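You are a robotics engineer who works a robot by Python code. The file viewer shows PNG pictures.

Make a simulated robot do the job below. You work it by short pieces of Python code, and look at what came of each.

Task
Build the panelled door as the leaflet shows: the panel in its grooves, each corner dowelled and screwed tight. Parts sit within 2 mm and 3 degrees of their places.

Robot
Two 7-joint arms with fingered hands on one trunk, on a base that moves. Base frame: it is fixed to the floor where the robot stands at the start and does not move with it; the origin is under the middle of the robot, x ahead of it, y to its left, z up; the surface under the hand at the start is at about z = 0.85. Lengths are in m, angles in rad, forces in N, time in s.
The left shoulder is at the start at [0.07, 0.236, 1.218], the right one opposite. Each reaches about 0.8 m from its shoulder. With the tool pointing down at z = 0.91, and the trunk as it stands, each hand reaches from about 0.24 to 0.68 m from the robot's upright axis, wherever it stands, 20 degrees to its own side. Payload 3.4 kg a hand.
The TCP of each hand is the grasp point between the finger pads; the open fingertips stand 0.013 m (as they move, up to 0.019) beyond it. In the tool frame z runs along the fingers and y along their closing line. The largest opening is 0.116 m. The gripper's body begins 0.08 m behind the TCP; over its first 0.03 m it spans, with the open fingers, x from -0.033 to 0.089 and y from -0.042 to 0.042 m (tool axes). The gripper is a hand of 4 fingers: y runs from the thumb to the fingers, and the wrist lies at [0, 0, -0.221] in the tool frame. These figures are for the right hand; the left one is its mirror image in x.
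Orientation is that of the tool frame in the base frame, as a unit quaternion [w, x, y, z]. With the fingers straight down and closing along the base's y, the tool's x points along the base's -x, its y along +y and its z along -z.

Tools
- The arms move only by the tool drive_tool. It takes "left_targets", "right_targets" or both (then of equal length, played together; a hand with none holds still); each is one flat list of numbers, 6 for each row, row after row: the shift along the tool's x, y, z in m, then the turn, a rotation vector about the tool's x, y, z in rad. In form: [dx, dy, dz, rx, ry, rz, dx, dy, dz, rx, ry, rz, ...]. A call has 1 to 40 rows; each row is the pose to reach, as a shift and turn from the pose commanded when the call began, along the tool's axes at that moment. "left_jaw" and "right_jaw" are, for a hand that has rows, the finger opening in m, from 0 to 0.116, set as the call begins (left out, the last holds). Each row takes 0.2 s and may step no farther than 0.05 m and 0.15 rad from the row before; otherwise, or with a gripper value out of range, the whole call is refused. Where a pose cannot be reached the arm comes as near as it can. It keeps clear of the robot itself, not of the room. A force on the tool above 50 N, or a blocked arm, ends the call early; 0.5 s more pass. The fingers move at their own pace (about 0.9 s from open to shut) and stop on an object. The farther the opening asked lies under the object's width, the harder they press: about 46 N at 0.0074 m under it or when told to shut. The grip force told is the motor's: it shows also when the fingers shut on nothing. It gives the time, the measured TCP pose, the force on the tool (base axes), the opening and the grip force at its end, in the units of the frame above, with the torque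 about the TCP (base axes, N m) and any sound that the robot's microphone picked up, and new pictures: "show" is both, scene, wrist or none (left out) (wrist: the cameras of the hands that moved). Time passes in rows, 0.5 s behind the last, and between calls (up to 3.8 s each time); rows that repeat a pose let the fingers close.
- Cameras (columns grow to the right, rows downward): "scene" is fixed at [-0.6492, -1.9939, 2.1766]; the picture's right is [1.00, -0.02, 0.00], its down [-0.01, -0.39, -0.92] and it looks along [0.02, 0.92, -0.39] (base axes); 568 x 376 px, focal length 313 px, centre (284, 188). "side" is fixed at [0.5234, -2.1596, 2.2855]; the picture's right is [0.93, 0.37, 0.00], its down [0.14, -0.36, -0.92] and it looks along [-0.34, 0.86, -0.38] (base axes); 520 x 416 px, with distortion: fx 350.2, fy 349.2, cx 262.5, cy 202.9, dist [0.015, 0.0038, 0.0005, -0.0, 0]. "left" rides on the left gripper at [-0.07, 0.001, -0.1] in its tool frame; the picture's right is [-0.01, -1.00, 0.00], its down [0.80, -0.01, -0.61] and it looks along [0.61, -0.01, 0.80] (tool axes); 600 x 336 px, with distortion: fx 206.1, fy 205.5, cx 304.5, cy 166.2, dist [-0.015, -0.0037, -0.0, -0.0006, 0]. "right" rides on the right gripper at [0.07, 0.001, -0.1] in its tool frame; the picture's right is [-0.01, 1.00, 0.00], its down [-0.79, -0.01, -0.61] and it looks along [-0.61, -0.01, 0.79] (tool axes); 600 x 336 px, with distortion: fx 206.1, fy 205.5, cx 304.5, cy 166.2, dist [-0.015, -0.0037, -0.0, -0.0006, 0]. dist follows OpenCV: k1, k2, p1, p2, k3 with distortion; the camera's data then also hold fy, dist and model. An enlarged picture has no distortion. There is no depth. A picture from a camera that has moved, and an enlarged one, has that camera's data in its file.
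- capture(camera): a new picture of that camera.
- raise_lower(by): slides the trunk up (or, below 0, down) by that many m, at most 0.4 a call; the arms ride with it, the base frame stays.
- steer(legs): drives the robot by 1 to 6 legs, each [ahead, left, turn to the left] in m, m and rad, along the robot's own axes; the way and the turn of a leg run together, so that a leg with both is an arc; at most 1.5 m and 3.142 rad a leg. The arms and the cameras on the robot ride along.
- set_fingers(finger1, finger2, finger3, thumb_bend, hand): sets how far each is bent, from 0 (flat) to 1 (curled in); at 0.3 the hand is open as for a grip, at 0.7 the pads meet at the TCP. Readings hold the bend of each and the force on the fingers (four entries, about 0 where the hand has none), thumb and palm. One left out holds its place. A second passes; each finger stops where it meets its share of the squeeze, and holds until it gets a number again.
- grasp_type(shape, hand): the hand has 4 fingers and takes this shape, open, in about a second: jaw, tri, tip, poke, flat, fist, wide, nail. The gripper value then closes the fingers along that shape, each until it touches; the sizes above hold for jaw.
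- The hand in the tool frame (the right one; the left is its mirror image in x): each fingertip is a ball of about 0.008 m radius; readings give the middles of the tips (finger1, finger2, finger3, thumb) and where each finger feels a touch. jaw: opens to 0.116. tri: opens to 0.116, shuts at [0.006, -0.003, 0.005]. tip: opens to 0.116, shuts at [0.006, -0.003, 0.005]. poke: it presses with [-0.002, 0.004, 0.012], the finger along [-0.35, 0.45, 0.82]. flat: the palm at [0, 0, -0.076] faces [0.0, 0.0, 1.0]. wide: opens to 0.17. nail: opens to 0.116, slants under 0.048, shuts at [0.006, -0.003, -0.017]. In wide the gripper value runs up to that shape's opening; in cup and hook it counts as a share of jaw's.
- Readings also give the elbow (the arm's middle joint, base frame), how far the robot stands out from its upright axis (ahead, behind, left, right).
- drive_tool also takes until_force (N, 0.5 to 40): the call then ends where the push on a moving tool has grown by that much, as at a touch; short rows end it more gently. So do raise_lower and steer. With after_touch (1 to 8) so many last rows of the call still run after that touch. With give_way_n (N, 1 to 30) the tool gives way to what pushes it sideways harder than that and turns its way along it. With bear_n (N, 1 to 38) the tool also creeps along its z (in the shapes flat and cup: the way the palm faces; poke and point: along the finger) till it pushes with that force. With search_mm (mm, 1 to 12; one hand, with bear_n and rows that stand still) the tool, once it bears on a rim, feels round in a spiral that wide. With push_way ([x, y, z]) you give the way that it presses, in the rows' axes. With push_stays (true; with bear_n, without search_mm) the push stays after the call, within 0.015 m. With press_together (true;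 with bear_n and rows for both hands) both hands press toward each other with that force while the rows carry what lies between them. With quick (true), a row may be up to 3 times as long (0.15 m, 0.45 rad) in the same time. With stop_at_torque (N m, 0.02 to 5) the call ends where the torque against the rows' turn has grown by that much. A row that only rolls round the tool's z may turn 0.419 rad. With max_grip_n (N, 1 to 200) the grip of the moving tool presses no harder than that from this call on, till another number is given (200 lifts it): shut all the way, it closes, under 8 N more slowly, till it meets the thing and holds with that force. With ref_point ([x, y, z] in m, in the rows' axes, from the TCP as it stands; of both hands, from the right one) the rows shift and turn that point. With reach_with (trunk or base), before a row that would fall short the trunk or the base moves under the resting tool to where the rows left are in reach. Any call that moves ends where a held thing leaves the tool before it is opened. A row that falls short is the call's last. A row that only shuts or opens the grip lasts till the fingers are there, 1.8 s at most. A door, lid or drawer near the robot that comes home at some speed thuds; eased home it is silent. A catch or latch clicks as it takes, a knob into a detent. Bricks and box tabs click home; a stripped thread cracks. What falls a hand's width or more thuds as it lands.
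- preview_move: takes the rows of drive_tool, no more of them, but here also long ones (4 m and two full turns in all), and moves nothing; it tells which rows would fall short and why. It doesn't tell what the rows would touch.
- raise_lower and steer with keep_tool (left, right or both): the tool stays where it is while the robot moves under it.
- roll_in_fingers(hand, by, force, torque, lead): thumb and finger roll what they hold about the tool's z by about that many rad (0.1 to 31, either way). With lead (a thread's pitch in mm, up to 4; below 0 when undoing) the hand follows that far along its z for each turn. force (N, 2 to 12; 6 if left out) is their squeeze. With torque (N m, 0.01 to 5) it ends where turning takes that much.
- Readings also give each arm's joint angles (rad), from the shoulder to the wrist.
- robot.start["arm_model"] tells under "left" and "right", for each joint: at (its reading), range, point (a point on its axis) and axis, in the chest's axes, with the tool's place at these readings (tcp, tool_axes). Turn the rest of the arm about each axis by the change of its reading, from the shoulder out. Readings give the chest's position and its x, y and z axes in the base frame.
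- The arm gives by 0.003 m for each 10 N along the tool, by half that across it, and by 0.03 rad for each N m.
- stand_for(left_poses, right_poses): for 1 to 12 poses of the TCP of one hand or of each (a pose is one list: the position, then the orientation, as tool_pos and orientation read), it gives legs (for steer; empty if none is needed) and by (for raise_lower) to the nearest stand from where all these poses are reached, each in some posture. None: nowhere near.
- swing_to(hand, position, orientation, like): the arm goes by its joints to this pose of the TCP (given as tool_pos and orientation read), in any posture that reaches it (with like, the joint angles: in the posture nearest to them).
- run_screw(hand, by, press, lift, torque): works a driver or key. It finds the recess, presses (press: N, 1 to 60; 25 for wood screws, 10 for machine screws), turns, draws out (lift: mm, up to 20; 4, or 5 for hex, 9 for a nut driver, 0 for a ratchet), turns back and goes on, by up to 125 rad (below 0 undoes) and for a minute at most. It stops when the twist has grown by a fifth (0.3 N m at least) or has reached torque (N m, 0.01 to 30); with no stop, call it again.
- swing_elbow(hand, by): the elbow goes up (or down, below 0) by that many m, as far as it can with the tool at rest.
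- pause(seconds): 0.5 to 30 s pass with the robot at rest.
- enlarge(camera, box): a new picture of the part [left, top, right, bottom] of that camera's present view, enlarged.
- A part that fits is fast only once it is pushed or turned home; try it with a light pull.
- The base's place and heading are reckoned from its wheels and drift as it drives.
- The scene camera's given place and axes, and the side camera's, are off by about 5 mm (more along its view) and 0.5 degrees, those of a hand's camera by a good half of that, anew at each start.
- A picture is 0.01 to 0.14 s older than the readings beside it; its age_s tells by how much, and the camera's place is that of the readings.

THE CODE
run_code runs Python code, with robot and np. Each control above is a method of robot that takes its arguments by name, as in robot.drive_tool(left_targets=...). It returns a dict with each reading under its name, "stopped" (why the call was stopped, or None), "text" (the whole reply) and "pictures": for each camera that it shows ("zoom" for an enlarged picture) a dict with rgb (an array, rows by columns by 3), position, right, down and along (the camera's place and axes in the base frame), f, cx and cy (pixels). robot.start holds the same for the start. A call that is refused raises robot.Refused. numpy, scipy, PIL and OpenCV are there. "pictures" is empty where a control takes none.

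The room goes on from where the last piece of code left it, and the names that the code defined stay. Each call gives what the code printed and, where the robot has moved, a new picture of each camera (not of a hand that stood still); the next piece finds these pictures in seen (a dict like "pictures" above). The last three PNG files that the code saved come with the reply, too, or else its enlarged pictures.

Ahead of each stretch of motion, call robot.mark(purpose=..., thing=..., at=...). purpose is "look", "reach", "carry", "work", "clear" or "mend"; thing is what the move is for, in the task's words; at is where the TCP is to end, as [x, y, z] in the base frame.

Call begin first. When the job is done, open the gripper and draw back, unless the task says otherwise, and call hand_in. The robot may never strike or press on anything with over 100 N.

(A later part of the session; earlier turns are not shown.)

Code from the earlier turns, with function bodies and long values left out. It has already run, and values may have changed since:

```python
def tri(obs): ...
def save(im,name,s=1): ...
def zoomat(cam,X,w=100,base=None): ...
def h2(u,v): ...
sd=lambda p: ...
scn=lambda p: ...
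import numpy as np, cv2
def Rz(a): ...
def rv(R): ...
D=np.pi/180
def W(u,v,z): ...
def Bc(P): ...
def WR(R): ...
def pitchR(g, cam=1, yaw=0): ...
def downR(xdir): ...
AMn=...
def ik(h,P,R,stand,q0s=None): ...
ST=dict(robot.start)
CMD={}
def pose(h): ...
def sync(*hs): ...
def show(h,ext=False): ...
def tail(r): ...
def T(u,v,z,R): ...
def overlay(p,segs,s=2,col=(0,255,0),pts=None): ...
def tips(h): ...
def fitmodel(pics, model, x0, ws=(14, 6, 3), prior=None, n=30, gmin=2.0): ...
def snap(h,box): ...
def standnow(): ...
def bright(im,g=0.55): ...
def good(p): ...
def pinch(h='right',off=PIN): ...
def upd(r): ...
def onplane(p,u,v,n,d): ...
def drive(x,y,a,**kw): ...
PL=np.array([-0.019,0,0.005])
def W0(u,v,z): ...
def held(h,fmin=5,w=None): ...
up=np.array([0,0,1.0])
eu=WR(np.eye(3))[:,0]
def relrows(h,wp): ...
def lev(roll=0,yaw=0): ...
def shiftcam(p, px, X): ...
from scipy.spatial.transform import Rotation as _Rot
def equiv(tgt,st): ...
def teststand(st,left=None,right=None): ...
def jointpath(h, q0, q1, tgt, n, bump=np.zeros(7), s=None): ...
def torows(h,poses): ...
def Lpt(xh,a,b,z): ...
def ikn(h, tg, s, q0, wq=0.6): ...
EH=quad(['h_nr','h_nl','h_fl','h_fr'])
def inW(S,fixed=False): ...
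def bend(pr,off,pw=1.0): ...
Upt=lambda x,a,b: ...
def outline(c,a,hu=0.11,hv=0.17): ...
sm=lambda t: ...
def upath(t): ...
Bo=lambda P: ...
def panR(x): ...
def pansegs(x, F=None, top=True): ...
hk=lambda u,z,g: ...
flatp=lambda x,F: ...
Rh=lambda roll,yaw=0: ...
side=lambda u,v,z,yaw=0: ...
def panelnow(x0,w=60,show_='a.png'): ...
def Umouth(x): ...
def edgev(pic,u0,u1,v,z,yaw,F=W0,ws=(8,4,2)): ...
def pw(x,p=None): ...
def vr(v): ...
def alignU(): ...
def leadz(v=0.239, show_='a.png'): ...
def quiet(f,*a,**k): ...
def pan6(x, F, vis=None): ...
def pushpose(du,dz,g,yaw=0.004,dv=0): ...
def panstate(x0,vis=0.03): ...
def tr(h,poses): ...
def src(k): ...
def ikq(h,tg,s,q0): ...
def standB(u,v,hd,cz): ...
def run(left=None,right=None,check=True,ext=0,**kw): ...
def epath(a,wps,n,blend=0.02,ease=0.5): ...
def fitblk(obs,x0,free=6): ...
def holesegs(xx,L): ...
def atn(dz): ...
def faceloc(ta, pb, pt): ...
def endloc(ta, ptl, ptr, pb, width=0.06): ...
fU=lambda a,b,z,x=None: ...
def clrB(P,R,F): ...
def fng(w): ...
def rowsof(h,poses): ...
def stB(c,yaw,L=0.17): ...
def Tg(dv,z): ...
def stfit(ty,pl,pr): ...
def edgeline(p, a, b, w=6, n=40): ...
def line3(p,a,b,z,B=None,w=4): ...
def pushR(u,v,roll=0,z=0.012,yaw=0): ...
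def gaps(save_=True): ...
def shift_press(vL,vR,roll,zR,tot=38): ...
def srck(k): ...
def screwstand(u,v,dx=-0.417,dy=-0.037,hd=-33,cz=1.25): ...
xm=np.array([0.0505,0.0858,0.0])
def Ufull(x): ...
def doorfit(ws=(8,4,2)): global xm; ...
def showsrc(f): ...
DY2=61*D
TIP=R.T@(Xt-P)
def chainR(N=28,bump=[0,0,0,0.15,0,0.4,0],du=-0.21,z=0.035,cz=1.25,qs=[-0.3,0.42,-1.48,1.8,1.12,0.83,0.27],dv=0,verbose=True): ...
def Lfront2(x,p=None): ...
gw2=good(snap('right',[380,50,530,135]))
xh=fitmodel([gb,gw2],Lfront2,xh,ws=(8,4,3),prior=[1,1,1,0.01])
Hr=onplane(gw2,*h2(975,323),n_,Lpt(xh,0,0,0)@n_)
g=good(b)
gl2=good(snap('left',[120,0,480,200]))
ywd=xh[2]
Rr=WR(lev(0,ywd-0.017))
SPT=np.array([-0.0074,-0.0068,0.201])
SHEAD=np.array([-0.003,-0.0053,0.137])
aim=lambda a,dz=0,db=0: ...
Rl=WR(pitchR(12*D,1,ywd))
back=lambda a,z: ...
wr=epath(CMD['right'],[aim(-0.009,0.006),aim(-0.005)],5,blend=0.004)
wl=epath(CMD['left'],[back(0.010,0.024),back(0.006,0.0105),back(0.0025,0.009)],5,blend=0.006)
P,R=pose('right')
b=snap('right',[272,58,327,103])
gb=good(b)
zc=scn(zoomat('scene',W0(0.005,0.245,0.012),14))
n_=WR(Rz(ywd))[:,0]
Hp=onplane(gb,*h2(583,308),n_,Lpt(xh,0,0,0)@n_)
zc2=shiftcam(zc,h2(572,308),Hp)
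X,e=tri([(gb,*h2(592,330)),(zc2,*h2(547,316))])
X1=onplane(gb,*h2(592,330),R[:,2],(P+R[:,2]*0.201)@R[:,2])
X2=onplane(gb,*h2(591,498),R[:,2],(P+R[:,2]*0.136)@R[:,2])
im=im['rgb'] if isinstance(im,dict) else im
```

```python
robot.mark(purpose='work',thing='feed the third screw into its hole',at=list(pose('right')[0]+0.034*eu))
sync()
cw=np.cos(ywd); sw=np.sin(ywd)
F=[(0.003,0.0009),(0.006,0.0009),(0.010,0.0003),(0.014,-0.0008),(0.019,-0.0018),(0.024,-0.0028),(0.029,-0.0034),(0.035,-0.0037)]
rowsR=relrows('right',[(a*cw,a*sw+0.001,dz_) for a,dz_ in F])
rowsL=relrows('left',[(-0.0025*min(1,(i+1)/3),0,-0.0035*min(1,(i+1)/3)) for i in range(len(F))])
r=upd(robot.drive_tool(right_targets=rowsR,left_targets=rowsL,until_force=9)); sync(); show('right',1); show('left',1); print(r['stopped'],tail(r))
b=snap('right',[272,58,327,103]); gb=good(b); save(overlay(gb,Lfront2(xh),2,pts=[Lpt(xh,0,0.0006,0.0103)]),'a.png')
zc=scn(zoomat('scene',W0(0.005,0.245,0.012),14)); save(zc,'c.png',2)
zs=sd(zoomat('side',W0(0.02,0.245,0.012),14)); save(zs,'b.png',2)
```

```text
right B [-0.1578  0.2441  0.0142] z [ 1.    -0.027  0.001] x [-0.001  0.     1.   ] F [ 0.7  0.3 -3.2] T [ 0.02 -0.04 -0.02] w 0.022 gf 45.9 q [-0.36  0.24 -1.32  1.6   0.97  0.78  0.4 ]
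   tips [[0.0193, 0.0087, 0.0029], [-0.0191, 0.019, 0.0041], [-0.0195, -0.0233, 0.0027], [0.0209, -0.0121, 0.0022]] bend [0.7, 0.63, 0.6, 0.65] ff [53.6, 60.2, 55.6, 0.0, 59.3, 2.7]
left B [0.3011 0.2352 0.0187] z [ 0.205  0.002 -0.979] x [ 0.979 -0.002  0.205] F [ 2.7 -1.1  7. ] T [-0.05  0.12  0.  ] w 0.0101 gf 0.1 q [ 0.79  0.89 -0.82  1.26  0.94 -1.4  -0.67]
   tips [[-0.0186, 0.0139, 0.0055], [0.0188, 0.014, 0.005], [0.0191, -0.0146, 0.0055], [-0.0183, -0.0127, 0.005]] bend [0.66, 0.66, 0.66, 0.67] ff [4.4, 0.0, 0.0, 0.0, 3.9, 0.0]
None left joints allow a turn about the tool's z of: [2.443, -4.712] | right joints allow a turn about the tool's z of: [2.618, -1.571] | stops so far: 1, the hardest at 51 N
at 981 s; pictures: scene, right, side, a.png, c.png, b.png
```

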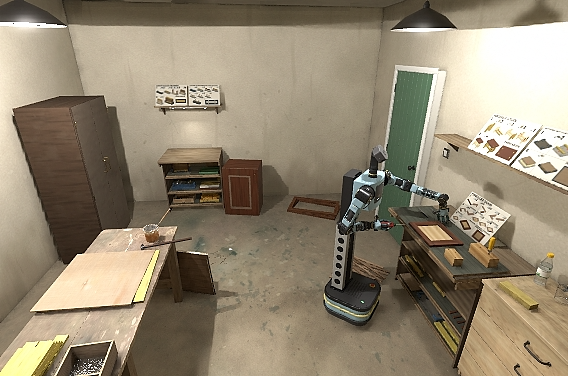

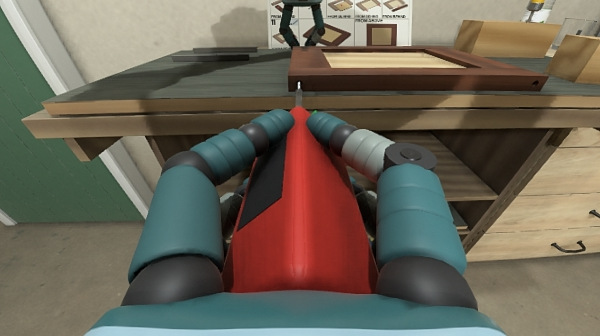

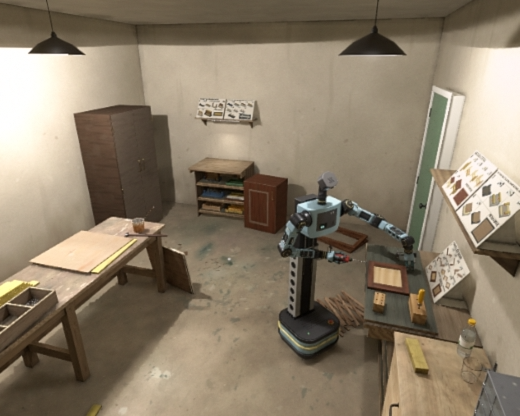

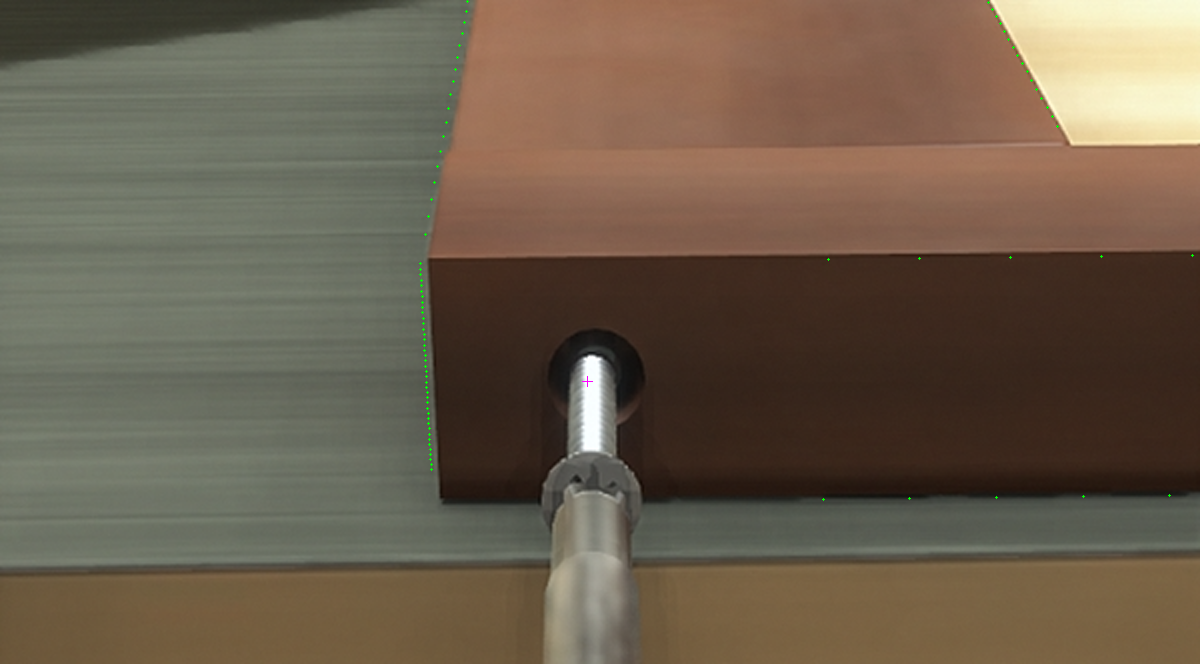

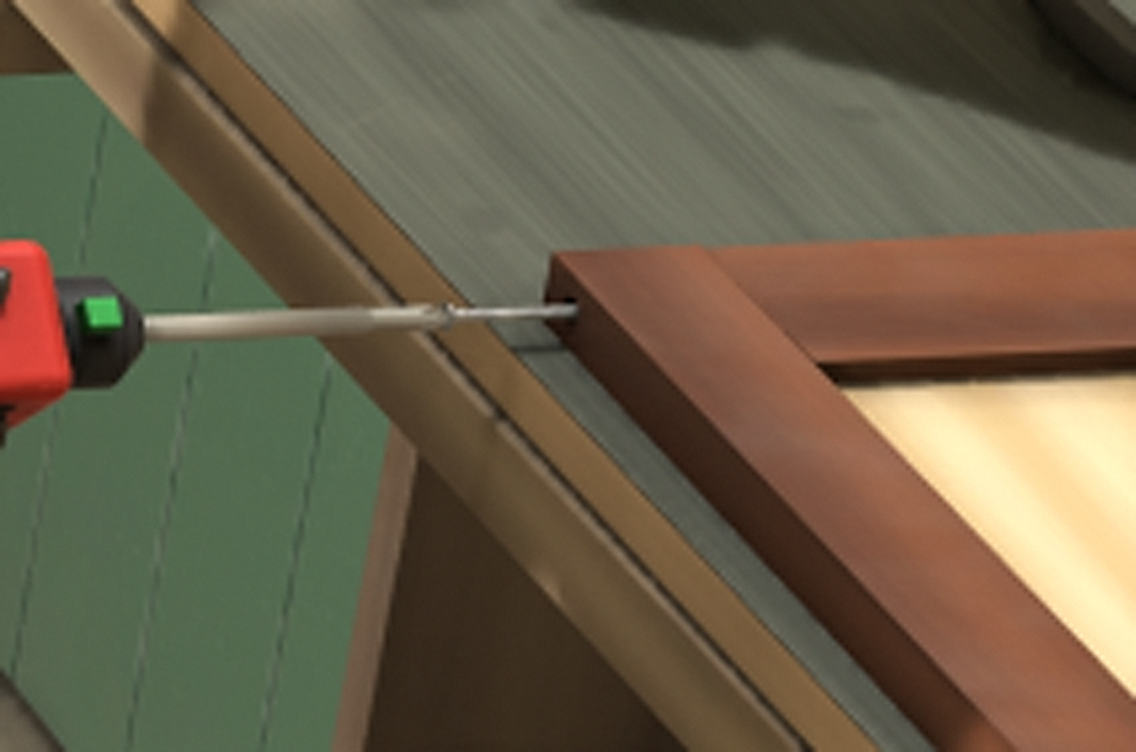

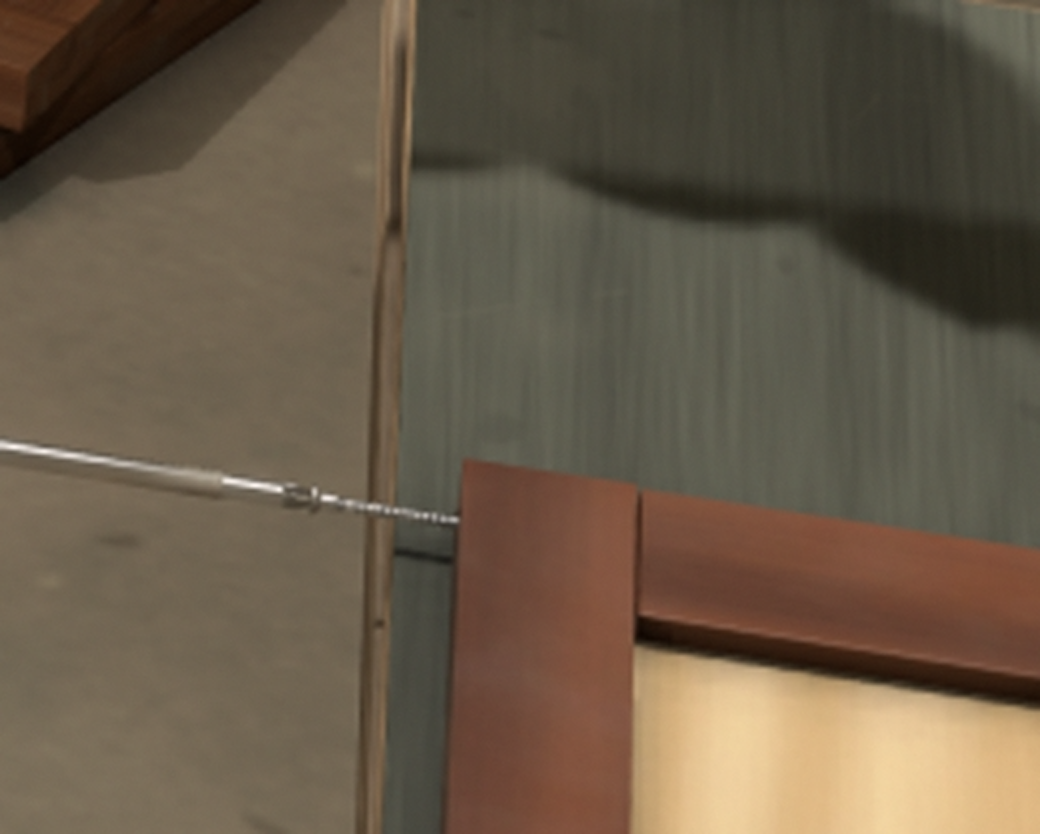

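```python
gw=good(snap('right',[255,40,385,120])); gw2=good(snap('right',[400,45,560,135]))
xh=fitmodel([gw,gw2],Lfront2,xh,ws=(8,4,3),prior=[1,1,1,0.01])
n_=WR(Rz(xh[2]))[:,0]; Hp=onplane(gb,*h2(596,377),n_,Lpt(xh,0,0,0)@n_)
P,R=pose('right'); Hd=onplane(gb,*h2(591,499),R[:,2],(P+R[:,2]*0.1365)@R[:,2])
print('hole',Bc(Hp),'head',Bc(Hd),'head-hole in work axes',((Hd-Hp)@WR(Rz(xh[2]))*1000).round(1), 'head in tool',R.T@(Hd-P))
print('driver axis in work axes',(R@np.array([0,-0.017,1]))@WR(Rz(xh[2])))
save(overlay(gw,Lfront2(xh),2),'a.png')
save(bright(snap('right',[285,45,345,85]),0.8),'b.png',2)
```

```text
fit [ 0.0128  0.2449 -0.0057  0.0013] n 224 inl 170 med 0.24
hole [0.0128 0.2452 0.0116] head [-0.0212  0.2457  0.0119] head-hole in work axes [-34.    0.3   0.3] head in tool [-0.0025 -0.0053  0.1365]
driver axis in work axes [ 1.0001 -0.0039  0.0014]
at 981 s; pictures: a.png, b.png
```

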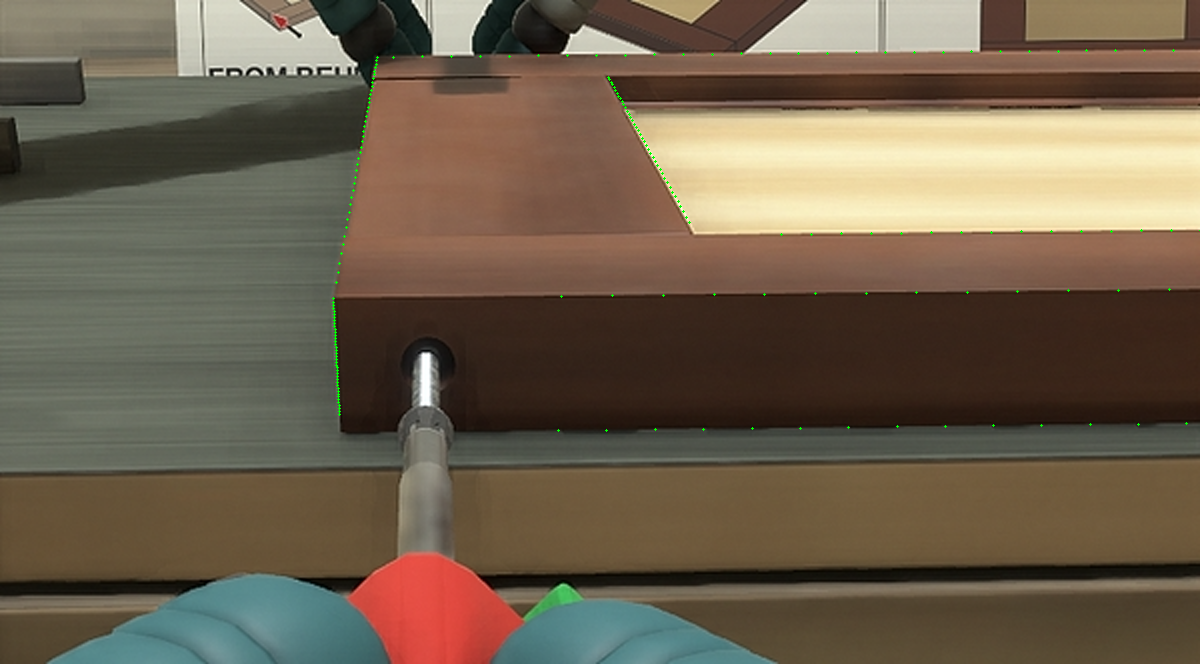

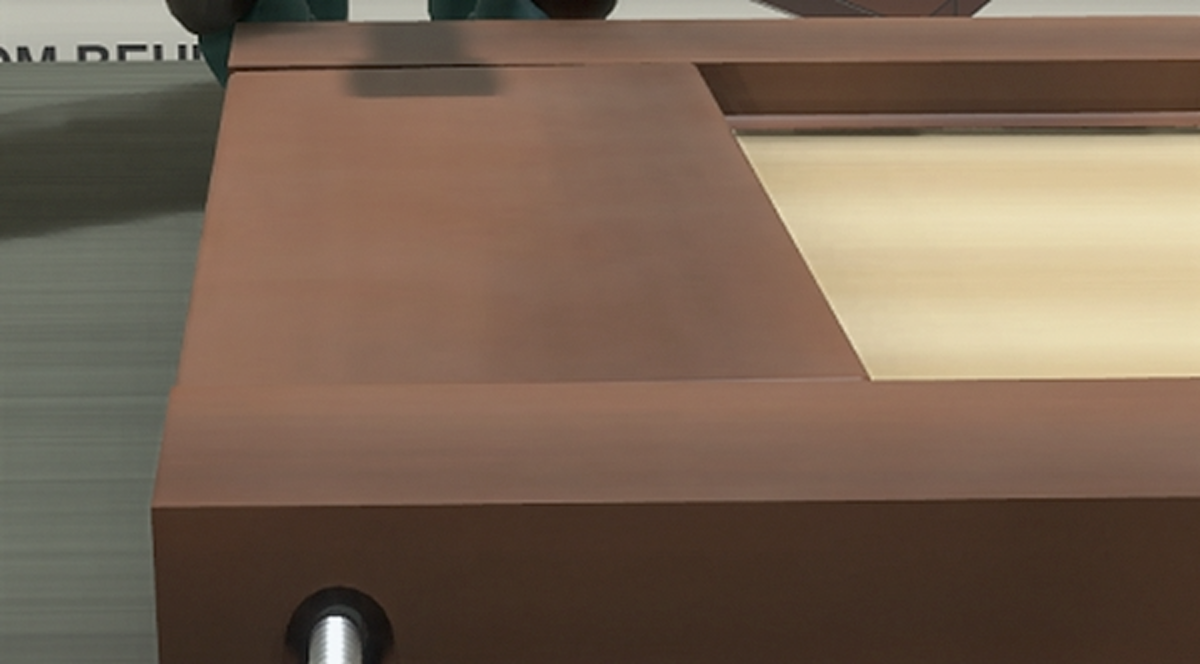

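```python
robot.mark(purpose='work',thing='drive the third screw',at=list(pose('right')[0]+0.034*eu))
r=upd(robot.drive_tool(left_targets=relrows('left',[(0,0,-0.0035)]))); sync('left'); show('left')
r=upd(robot.run_screw(hand='right',by=125,press=38,lift=10)); sync(); show('right',1); show('left',1); print(tail(r))
b=snap('right',[272,58,337,103]); gb=good(b); save(bright(gb,0.8),'a.png',2)
zc=scn(zoomat('scene',W0(0.1,0.22,0.01),40)); save(zc,'b.png',2)
zs=sd(zoomat('side',W0(0.04,0.245,0.01),14)); save(zs,'c.png',2)
```

```text
left B [0.3013 0.2353 0.0162] z [ 0.205 -0.002 -0.979] x [ 0.979 -0.001  0.205] F [ 3.   0.6 12. ] T [0.   0.2  0.02] w 0.0128 gf 0.0 q [ 0.79  0.89 -0.82  1.26  0.94 -1.39 -0.67]
right B [-0.1186  0.253   0.0097] z [ 0.997 -0.078  0.027] x [-0.023  0.054  0.998] F [-4.1 -1.9 -2.9] T [-0.17 -0.03 -0.28] w 0.0225 gf 46.2 q [-0.34  0.07 -1.28  1.44  0.92  0.81  0.39]
   tips [[0.0193, 0.0087, 0.0029], [-0.0191, 0.019, 0.0041], [-0.0195, -0.0233, 0.0027], [0.0204, -0.0114, 0.0015]] bend [0.7, 0.63, 0.6, 0.64] ff [64.0, 62.6, 62.8, 0.0, 58.7, 4.3]
left B [0.3033 0.2363 0.0167] z [ 0.207  0.    -0.978] x [ 0.978 -0.004  0.207] F [ 9.2  2.3 13. ] T [ 0.15  0.27 -0.08] w 0.0109 gf 0.1 q [ 0.8   0.89 -0.82  1.25  0.94 -1.4  -0.68]
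   tips [[-0.0191, 0.0127, 0.0038], [0.0188, 0.014, 0.005], [0.0191, -0.0146, 0.0055], [-0.0185, -0.0141, 0.005]] bend [0.67, 0.66, 0.66, 0.66] ff [4.8, 0.0, 0.0, 0.0, 15.0, 0.0]
heard: click | stops so far: 1, the hardest at 51 N | turned: 0.0 | stopped: the twist has grown
at 1013 s; pictures: scene, right, side, a.png, b.png, c.png
```

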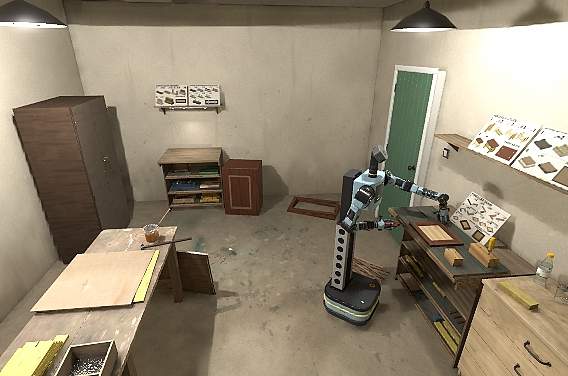

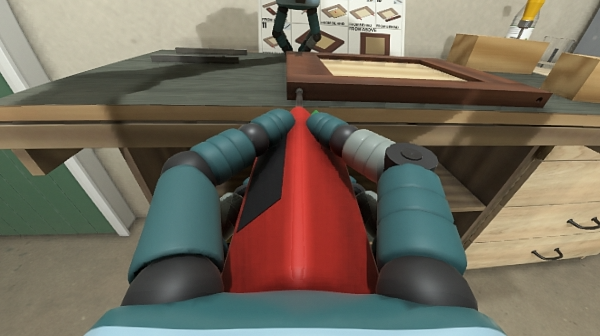

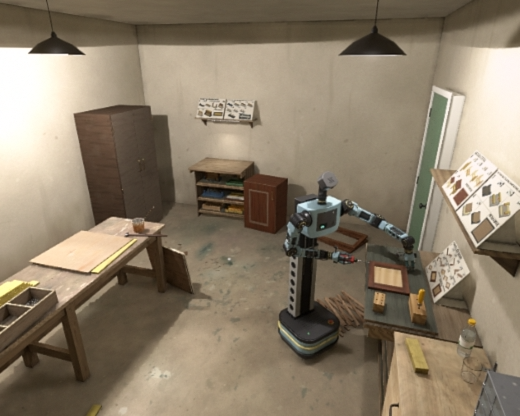

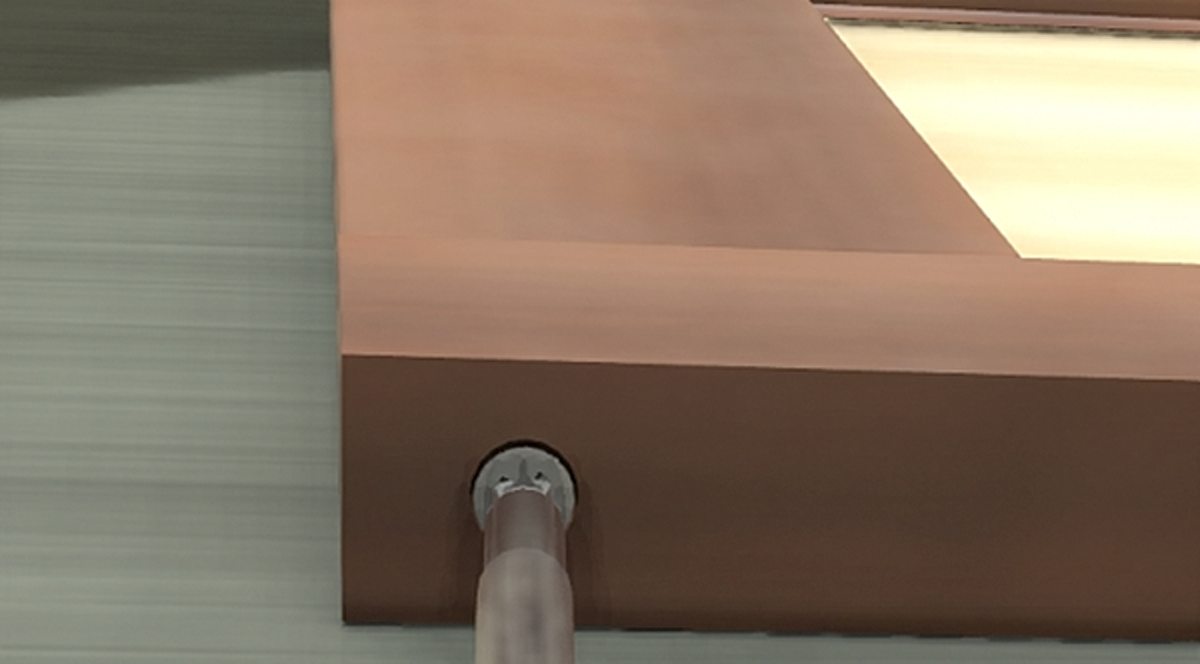

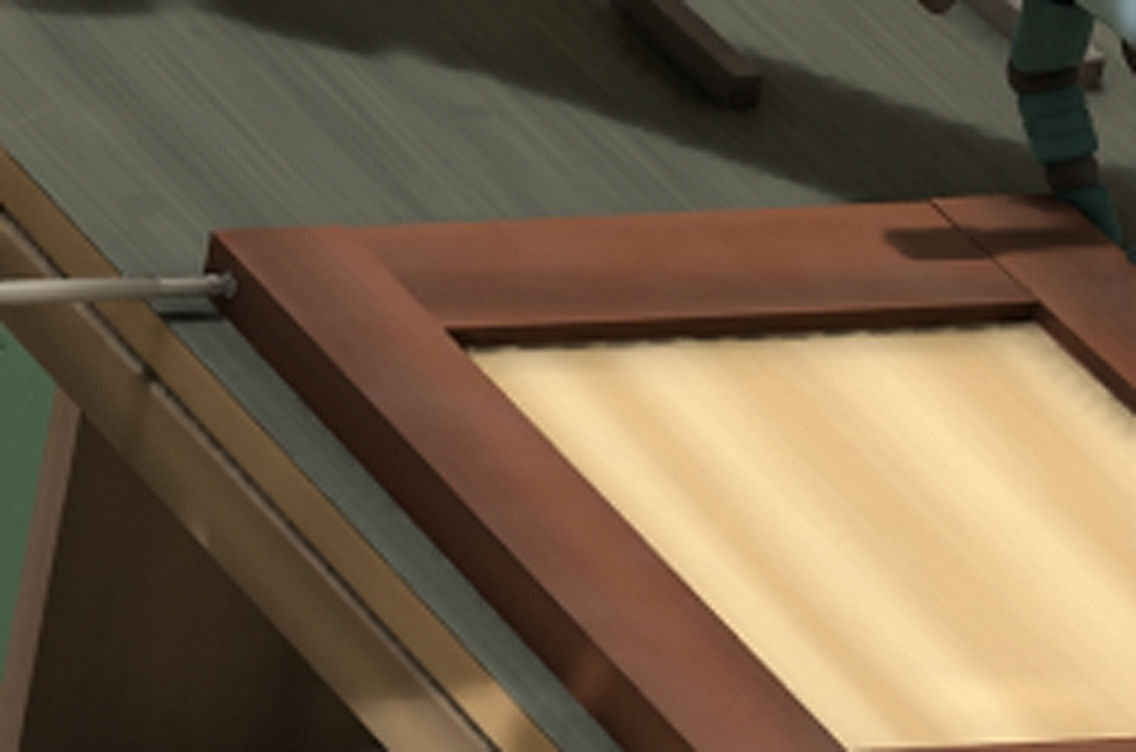

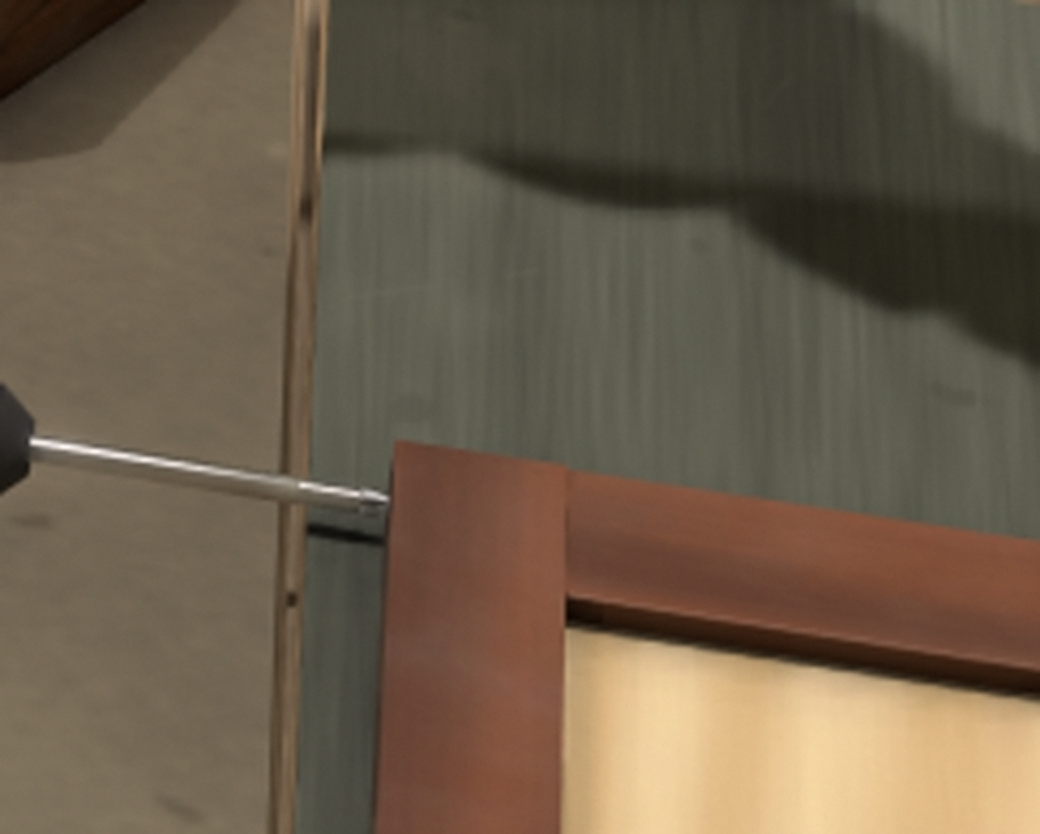

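```python
doorfit()
hR=fU(-0.04,-0.1555,0.01); SS4=screwstand(hR[0],hR[1],dx=-0.421,hd=-33); print(hR,np.round(SS4,3))
S4B=np.array([0.092,-0.299,0.07])
seeds=[np.array(q) for q in ([1.31,1.84,-1.08,2.31,1.73,-1.68,1.2],[1.6,1.04,-1.34,1.36,1.54,-1.85,1.0],[0.8,0.3,-1.3,1.4,1.5,-1.5,0.5],[0.5,0.5,-1.0,1.5,1.2,-1.3,0.0])]
for cz in (1.25,1.30,1.35,1.40,1.45):
    st=(SS4[0],SS4[1],SS4[2],cz)
    for yd in (60,0,-40):
        o=ik('right',*T(S4B[0],S4B[1],0.21,downR(yd*D)),st,seeds)[0]; o2=ik('right',*T(S4B[0],S4B[1],0.235,downR(yd*D)),st,[o[2]])[0]
        print(cz,yd,o[:3],o2[:2])
print([ (k,ST[k]) for k in ST if 'trunk' in k])
```

```text
mouth [ 0.0557  0.0898 -0.01  ]
[ 0.0141 -0.0653  0.01  ] [ 0.031 -0.113 -0.576  1.25 ]
1.25 60 (False, 0.0, array([ 1.68, -0.4 , -1.57,  0.47,  1.66, -1.61,  0.75])) (False, 0.0)
1.25 0 (False, 0.0, array([ 1.68, -0.4 , -1.57,  0.47,  1.66, -1.61,  1.79])) (False, 0.0)
1.25 -40 (False, 0.0, array([ 1.68, -0.4 , -1.57,  0.47,  1.66, -1.61,  2.49])) (False, 0.0)
1.3 60 (False, 0.0, array([ 1.57, -0.4 , -1.57,  0.47,  1.57, -1.55,  0.75])) (False, 0.0)
1.3 0 (False, 0.0, array([ 1.57, -0.4 , -1.57,  0.47,  1.57, -1.55,  1.8 ])) (False, 0.0)
1.3 -40 (False, 0.0, array([ 1.57, -0.4 , -1.57,  0.47,  1.57, -1.54,  2.5 ])) (False, 0.0)
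1.35 60 (False, 0.0, array([ 1.47, -0.4 , -1.57,  0.47,  1.49, -1.47,  0.75])) (False, 0.0)
1.35 0 (False, 0.0, array([ 1.47, -0.4 , -1.57,  0.47,  1.49, -1.47,  1.8 ])) (False, 0.0)
1.35 -40 (False, 0.0, array([ 1.47, -0.4 , -1.57,  0.47,  1.49, -1.47,  2.49])) (False, 0.0)
1.4 60 (False, 0.0, array([ 1.36, -0.4 , -1.57,  0.45,  1.41, -1.39,  0.74])) (False, 0.0)
1.4 0 (False, 0.0, array([ 1.36, -0.4 , -1.57,  0.45,  1.41, -1.39,  1.79])) (False, 0.0)
1.4 -40 (False, 0.0, array([ 1.36, -0.4 , -1.57,  0.45,  1.41, -1.39,  2.48])) (False, 0.0)
1.45 60 (False, 0.0, array([ 1.25, -0.4 , -1.57,  0.42,  1.33, -1.29,  0.73])) (False, 0.0)
1.45 0 (False, 0.0, array([ 1.25, -0.4 , -1.57,  0.42,  1.33, -1.29,  1.77])) (False, 0.0)
1.45 -40 (False, 0.0, array([ 1.25, -0.4 , -1.57,  0.42,  1.33, -1.29,  2.47])) (False, 0.0)
[('trunk travel left (down, up)', [-0.757, 0.183])]
at 1013 s; pictures: a.png
```

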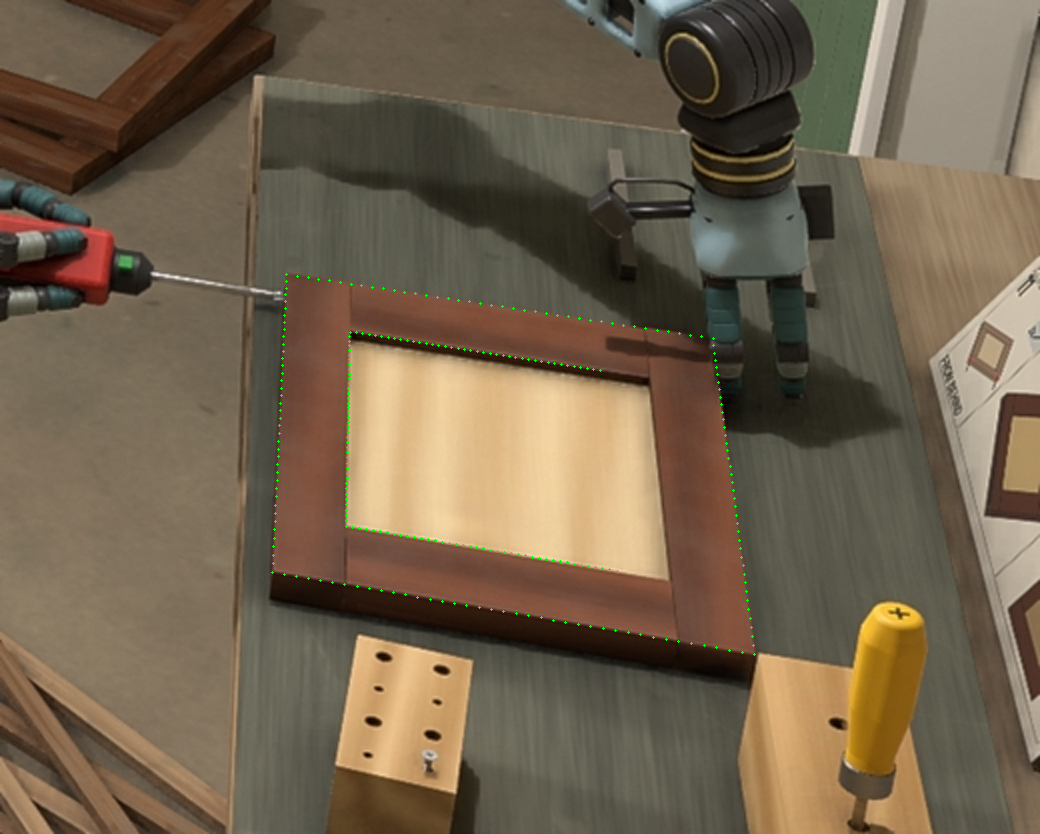

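```python
s0=standnow(); print(np.round(s0,3), Bc([s0[0],s0[1],0]))
for st in [(0.09,0.03,-22*D,1.25),(0.09,0.03,-15*D,1.25),(0.09,0.03,-8*D,1.25),(0.06,-0.02,-10*D,1.25),(0.06,-0.02,-5*D,1.25),(0.12,0.08,-20*D,1.25),(0.12,0.08,-25*D,1.25),(0.04,-0.08,0*D,1.25),(0.11,0.05,-15*D,1.25)]:
    out=[]
    for yd in (20,):
        o=ik('right',*T(S4B[0],S4B[1],0.205,downR(yd*D)),st,seeds)[0]; o2=ik('right',*T(S4B[0],S4B[1],0.25,downR(yd*D)),st,[o[2]])[0]
        print(np.round(st[:2],2),round(st[2]/D),yd,o[:3],o2[:2],teststand(st,right=[T(S4B[0],S4B[1],0.205,downR(yd*D)),T(S4B[0],S4B[1],0.25,downR(yd*D))]))
print(AMn['right']['rg'].round(2))
```

```text
[ 0.018  0.211 -0.612  1.251] [-0.3984  0.2523 -0.8715]
[0.09 0.03] -22 20 (True, 0.49, array([ 1.82,  0.49, -1.8 ,  1.33,  1.81, -1.52,  1.57])) (True, 0.44) ([[0.075, 0.0, 0.0]], 0.0)
[0.09 0.03] -15 20 (True, 0.48, array([ 1.85,  0.71, -1.82,  1.51,  1.79, -1.53,  1.65])) (True, 0.43) ([], 0.1)
[0.09 0.03] -8 20 (True, 0.46, array([ 1.88,  0.94, -1.83,  1.66,  1.75, -1.55,  1.71])) (True, 0.4) ([], 0.0)
[ 0.06 -0.02] -10 20 (True, 0.48, array([ 1.85,  0.69, -1.82,  1.5 ,  1.79, -1.52,  1.75])) (True, 0.43) ([[0.075, 0.0, 0.0]], 0.0)
[ 0.06 -0.02] -5 20 (True, 0.47, array([ 1.87,  0.85, -1.82,  1.61,  1.77, -1.54,  1.79])) (True, 0.42) ([], 0.0)
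[0.12 0.08] -20 20 (True, 0.48, array([ 1.85,  0.72, -1.82,  1.48,  1.78, -1.53,  1.53])) (True, 0.43) ([[0.075, 0.0, 0.0]], 0.0)
[0.12 0.08] -25 20 (True, 0.49, array([ 1.82,  0.56, -1.81,  1.36,  1.8 , -1.52,  1.48])) (True, 0.43) ([[0.075, 0.0, 0.0]], 0.0)
[ 0.04 -0.08] 0 20 (True, 0.48, array([ 1.87,  0.82, -1.83,  1.62,  1.77, -1.53,  1.92])) (True, 0.43) ([], 0.0)
[0.11 0.05] -15 20 (True, 0.47, array([ 1.86,  0.81, -1.82,  1.59,  1.77, -1.53,  1.64])) (True, 0.42) ([], 0.0)
[[-1.15  2.97]
 [-0.4   2.57]
 [-2.57  2.57]
 [ 0.03  2.51]
 [-2.86  2.86]
 [-2.01  2.01]
 [-3.    3.  ]]
at 1013 s; pictures: scene, side
```

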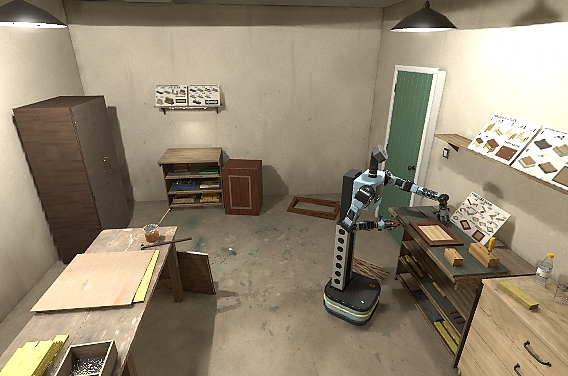

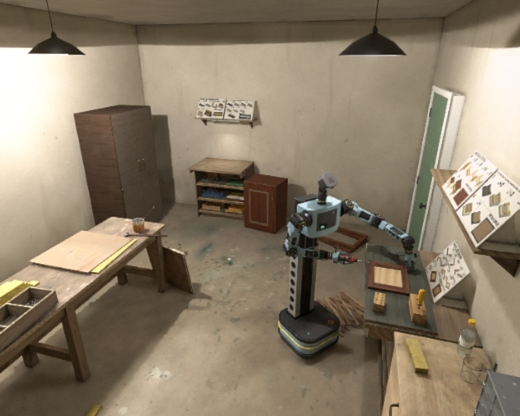

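```python
S7=(0.10,0.03,-14*D,s0[3])
sync(); P,R=CMD['right']; ax=R@np.array([0,-0.017,1.0]); Rr=WR(lev(0,-0.03))
w0=[(P-0.006*ax,R),(P-0.018*ax+0.001*up,R),(P-0.036*ax+0.005*up,_Rot.from_rotvec(0.5*rv(Rr@R.T)).as_matrix()@R),(P-0.052*ax+0.014*up,Rr)]
jR=np.array(ST['right_joint angles']); q0=ikn('right',w0[-1],s0,jR)
tgR=equiv(T(S4B[0]-0.004,S4B[1]+0.008,0.248,downR(DY2)),S7); print('target',Bc(tgR[0]))
q1=ikn('right',tgR,s0,[1.55,0.75,-1.4,1.55,1.55,-1.7,0.95])
keep=CMD['right']
for bump,off in (([0.1,0,0,0.2,0,0,0],(-0.075,0,0.03)),([0.1,0,0,0.2,0,0,0],(-0.05,0,0.03)),([0.0,0,0,0.15,0,0.2,0],(-0.04,0,0.03)),([0.1,0.2,0,0.35,0,0,0],(-0.02,0,0.02))):
    CMD['right']=w0[-1]; pr=bend(jointpath('right',q0,q1,tgR,24,bump=np.array(bump)),off,0.75); CMD['right']=keep
    torows('right',w0+pr)
    print(np.array([Bc(P_+R_@TIP).round(2) for P_,R_ in pr[1::2]]).tolist())
    ch=[equiv(T(S4B[0],S4B[1],z,downR(DY2)),S7) for z in (0.21,0.2)]
    print(robot.preview_move(right_targets=rowsof('right',w0+pr+ch))['text'].split('\n')[0][:200])
for t in np.linspace(0,1,6):
    s=np.array(s0)*(1-t)+np.array(S7)*t; Q=Rz(s[2]-s0[2]); f=lambda X: Bc(np.array([s[0],s[1],s[3]])+Q@(X-np.array([s0[0],s0[1],s0[3]]))).round(3)
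    print(f(tgR[0]+tgR[1]@TIP),f(CMD['left'][0]+0.05*up))
```

```text
right ik [-0.43  0.23 -1.32  1.62  0.93  0.8   0.38] err 0.0
target [-0.1371 -0.2311  0.248 ]
right ik [ 1.62  0.77 -1.37  1.58  1.61 -1.81  1.01] err 0.0
right max step 0.041 0.125
[[-0.04, 0.26, 0.04], [-0.03, 0.27, 0.06], [-0.02, 0.28, 0.06], [-0.01, 0.28, 0.06], [-0.01, 0.26, 0.03], [-0.02, 0.2, 0.0], [-0.03, 0.12, -0.02], [-0.04, 0.02, -0.01], [-0.06, -0.07, 0.01], [-0.09, -0.15, 0.04], [-0.12, -0.2, 0.08], [-0.14, -0.23, 0.11]]
every row is in reach
right max step 0.041 0.125
[[-0.03, 0.26, 0.04], [-0.01, 0.27, 0.06], [0.0, 0.28, 0.06], [0.01, 0.28, 0.06], [0.01, 0.26, 0.03], [0.01, 0.2, 0.0], [-0.0, 0.12, -0.02], [-0.02, 0.02, -0.01], [-0.05, -0.07, 0.01], [-0.08, -0.15, 0.04], [-0.12, -0.2, 0.08], [-0.14, -0.23, 0.11]]
every row is in reach
right max step 0.041 0.124
[[-0.03, 0.26, 0.04], [-0.01, 0.26, 0.05], [0.01, 0.26, 0.05], [0.02, 0.26, 0.05], [0.03, 0.24, 0.03], [0.04, 0.19, 0.0], [0.03, 0.12, -0.02], [0.01, 0.03, -0.02], [-0.02, -0.06, -0.01], [-0.06, -0.14, 0.03], [-0.1, -0.2, 0.07], [-0.14, -0.23, 0.11]]
every row is in reach
right max step 0.037 0.122
[[-0.02, 0.26, 0.03], [-0.0, 0.26, 0.05], [0.01, 0.26, 0.05], [0.01, 0.25, 0.04], [0.0, 0.21, 0.01], [-0.0, 0.15, -0.01], [-0.02, 0.07, -0.03], [-0.04, -0.02, -0.02], [-0.06, -0.1, 0.0], [-0.09, -0.17, 0.04], [-0.12, -0.21, 0.08], [-0.14, -0.23, 0.11]]
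every row is in reach
[-0.143 -0.233  0.111] [0.303 0.236 0.067]
[-0.095 -0.25   0.111] [0.316 0.251 0.067]
[-0.048 -0.265  0.111] [0.326 0.265 0.067]
[-0.002 -0.277  0.111] [0.331 0.279 0.067]
[ 0.041 -0.287  0.111] [0.333 0.292 0.067]
[ 0.083 -0.295  0.111] [0.331 0.303 0.067]
at 1013 s; pictures: scene, side
```

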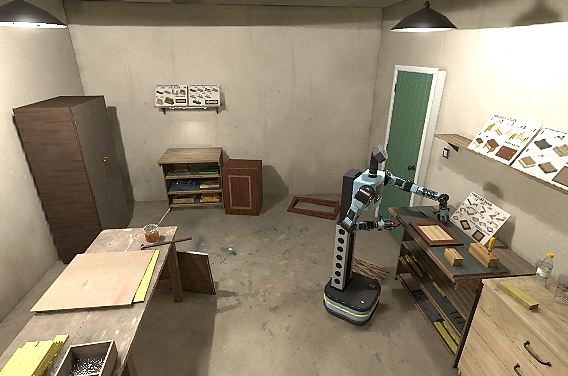

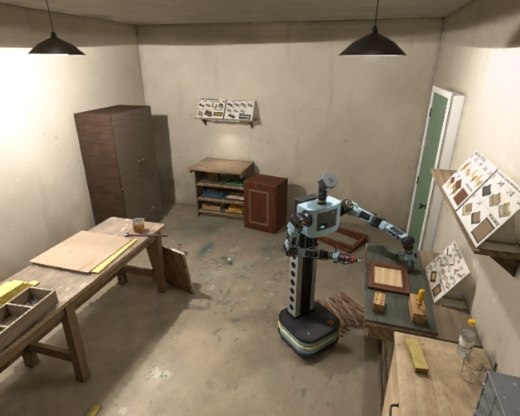

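```python
for bump,off,pw in (([0.1,0,0,0.2,0,0,0],(-0.05,-0.02,0.10),1.2),([0.1,0,0,0.2,0,0,0],(-0.04,-0.04,0.09),1.1),([0.1,0.1,0,0.3,0,0,0],(-0.02,-0.03,0.10),1.2)):
    CMD['right']=w0[-1]; pr=bend(jointpath('right',q0,q1,tgR,24,bump=np.array(bump)),off,pw); CMD['right']=keep
    torows('right',w0+pr)
    print(np.array([Bc(P_+R_@TIP).round(2) for P_,R_ in pr[1::2]]).tolist())
    ch=[equiv(T(S4B[0],S4B[1],z,downR(DY2)),S7) for z in (0.21,0.2)]
    print(robot.preview_move(right_targets=rowsof('right',w0+pr+ch))['text'].split('\n')[0][:200])
```

```text
right max step 0.039 0.125
[[-0.01, 0.26, 0.04], [0.01, 0.27, 0.07], [0.02, 0.27, 0.09], [0.02, 0.27, 0.1], [0.02, 0.24, 0.09], [0.01, 0.18, 0.07], [-0.01, 0.1, 0.06], [-0.03, 0.0, 0.06], [-0.06, -0.09, 0.07], [-0.09, -0.16, 0.09], [-0.12, -0.21, 0.11], [-0.14, -0.23, 0.11]]
every row is in reach
right max step 0.038 0.125
[[-0.01, 0.25, 0.04], [0.01, 0.26, 0.07], [0.02, 0.26, 0.09], [0.03, 0.25, 0.1], [0.02, 0.22, 0.09], [0.01, 0.16, 0.06], [0.0, 0.08, 0.05], [-0.02, -0.02, 0.05], [-0.05, -0.1, 0.06], [-0.08, -0.17, 0.08], [-0.12, -0.21, 0.1], [-0.14, -0.23, 0.11]]
every row is in reach
right max step 0.037 0.126
[[-0.01, 0.25, 0.04], [0.01, 0.26, 0.08], [0.03, 0.26, 0.1], [0.03, 0.25, 0.11], [0.02, 0.22, 0.1], [0.01, 0.16, 0.08], [-0.0, 0.07, 0.06], [-0.02, -0.02, 0.06], [-0.05, -0.11, 0.07], [-0.08, -0.17, 0.09], [-0.12, -0.21, 0.11], [-0.14, -0.23, 0.11]]
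every row is in reach
at 1013 s; pictures: scene, side
```

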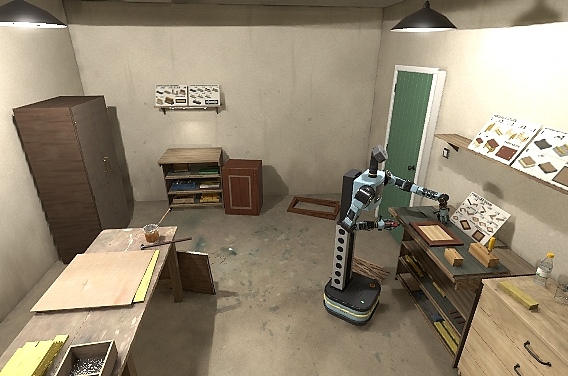

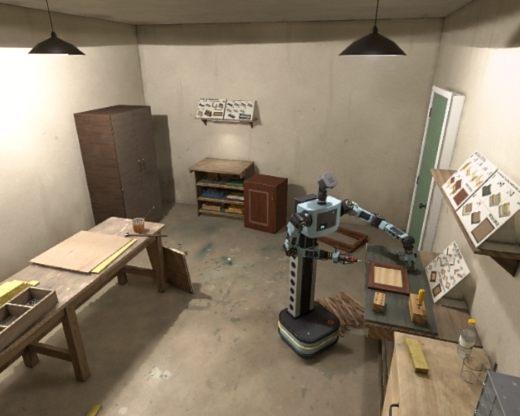

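```python
CMD['right']=w0[-1]; pr=bend(jointpath('right',q0,q1,tgR,24,bump=np.array([0.1,0,0,0.2,0,0,0])),(-0.05,-0.02,0.10),1.2); CMD['right']=keep
Pl,Rl_=CMD['left']
wl=[(Pl,Rl_),(Pl+0.002*eu+0.002*up,Rl_),(Pl+0.005*eu+0.010*up,Rl_),(Pl+0.007*eu+0.025*up,Rl_),(Pl+0.007*eu+0.04*up,Rl_),(Pl+0.005*eu+0.05*up,Rl_)]
robot.mark(purpose='clear',thing='third screw',at=list(tgR[0]))
r=run(left=wl,right=w0+pr,ext=0)
assert r['stopped'] is None and np.linalg.norm(pose('right')[0]-pr[-1][0])<0.02 and held('right',20)
zc=scn(zoomat('scene',W0(0.02,0.24,0.01),14)); save(zc,'c.png',2)
robot.mark(purpose='carry',thing='driver to the last screw',at=list(W(S4B[0],S4B[1],0.213)))
r=drive(*S7[:3]); show('right',1); show('left')
gf_=good(snap('right',[0,0,600,336])); doorfit(); save(overlay(gf_,inW(EH)+inW(Ufull(xm)),2,pts=[W(*S4B)]),'b.png')
```

```text
left B [0.305  0.2364 0.0599] z [ 0.207  0.002 -0.978] x [ 0.978 -0.002  0.207] F [-0.6  0.4 -0.4] T [ 0.    0.   -0.03] w 0.0116 gf 0.0 q [ 0.85  0.94 -0.78  1.34  0.97 -1.5  -0.66]
   err mm [-3.4 -0.1 -6.8] rot [ 0.002 -0.     0.002]
right B [-0.1323 -0.2316  0.2458] z [-0.001  0.004 -1.   ] x [0.763 0.647 0.002] F [-0.5  0.1 -3.3] T [ 0.01 -0.01 -0.01] w 0.0225 gf 46.3 q [ 1.51  0.72 -1.2   1.55  1.52 -1.9   1.  ]
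   err mm [ 4.8 -0.5 -2.2] rot [0.004 0.001 0.006]
t 1019.7 stopped: None | stops so far: 1, the hardest at 51 N
held True [60.4 60.2 58.9 58.9] 0.0225
base [0.1004, 0.04, -0.247] stopped None stops so far: 1, the hardest at 51 N
right B [ 0.0935 -0.288   0.243 ] z [-0.002  0.004 -1.   ] x [0.483 0.876 0.002] F [-0.7 -0.  -2.6] T [ 0.03 -0.01  0.  ] w 0.0225 gf 46.0 q [ 1.51  0.72 -1.2   1.56  1.52 -1.9   1.  ]
   tips [[0.0193, 0.0087, 0.0029], [-0.0191, 0.019, 0.0041], [-0.0195, -0.0233, 0.0027], [0.0204, -0.0114, 0.0015]] bend [0.7, 0.63, 0.6, 0.65] ff [60.3, 60.1, 58.8, 0.0, 58.8, 1.3]
left B [0.3377 0.3031 0.0583] z [ 0.19   0.076 -0.979] x [0.916 0.344 0.204] F [ 0.2 -0.   0. ] T [-0.01 -0.01 -0.01] w 0.0116 gf 0.1 q [ 0.85  0.93 -0.78  1.34  0.97 -1.5  -0.66]
mouth [ 0.0547  0.0901 -0.0083]
at 1022 s; pictures: scene, right, left, side, c.png, a.png, b.png
```

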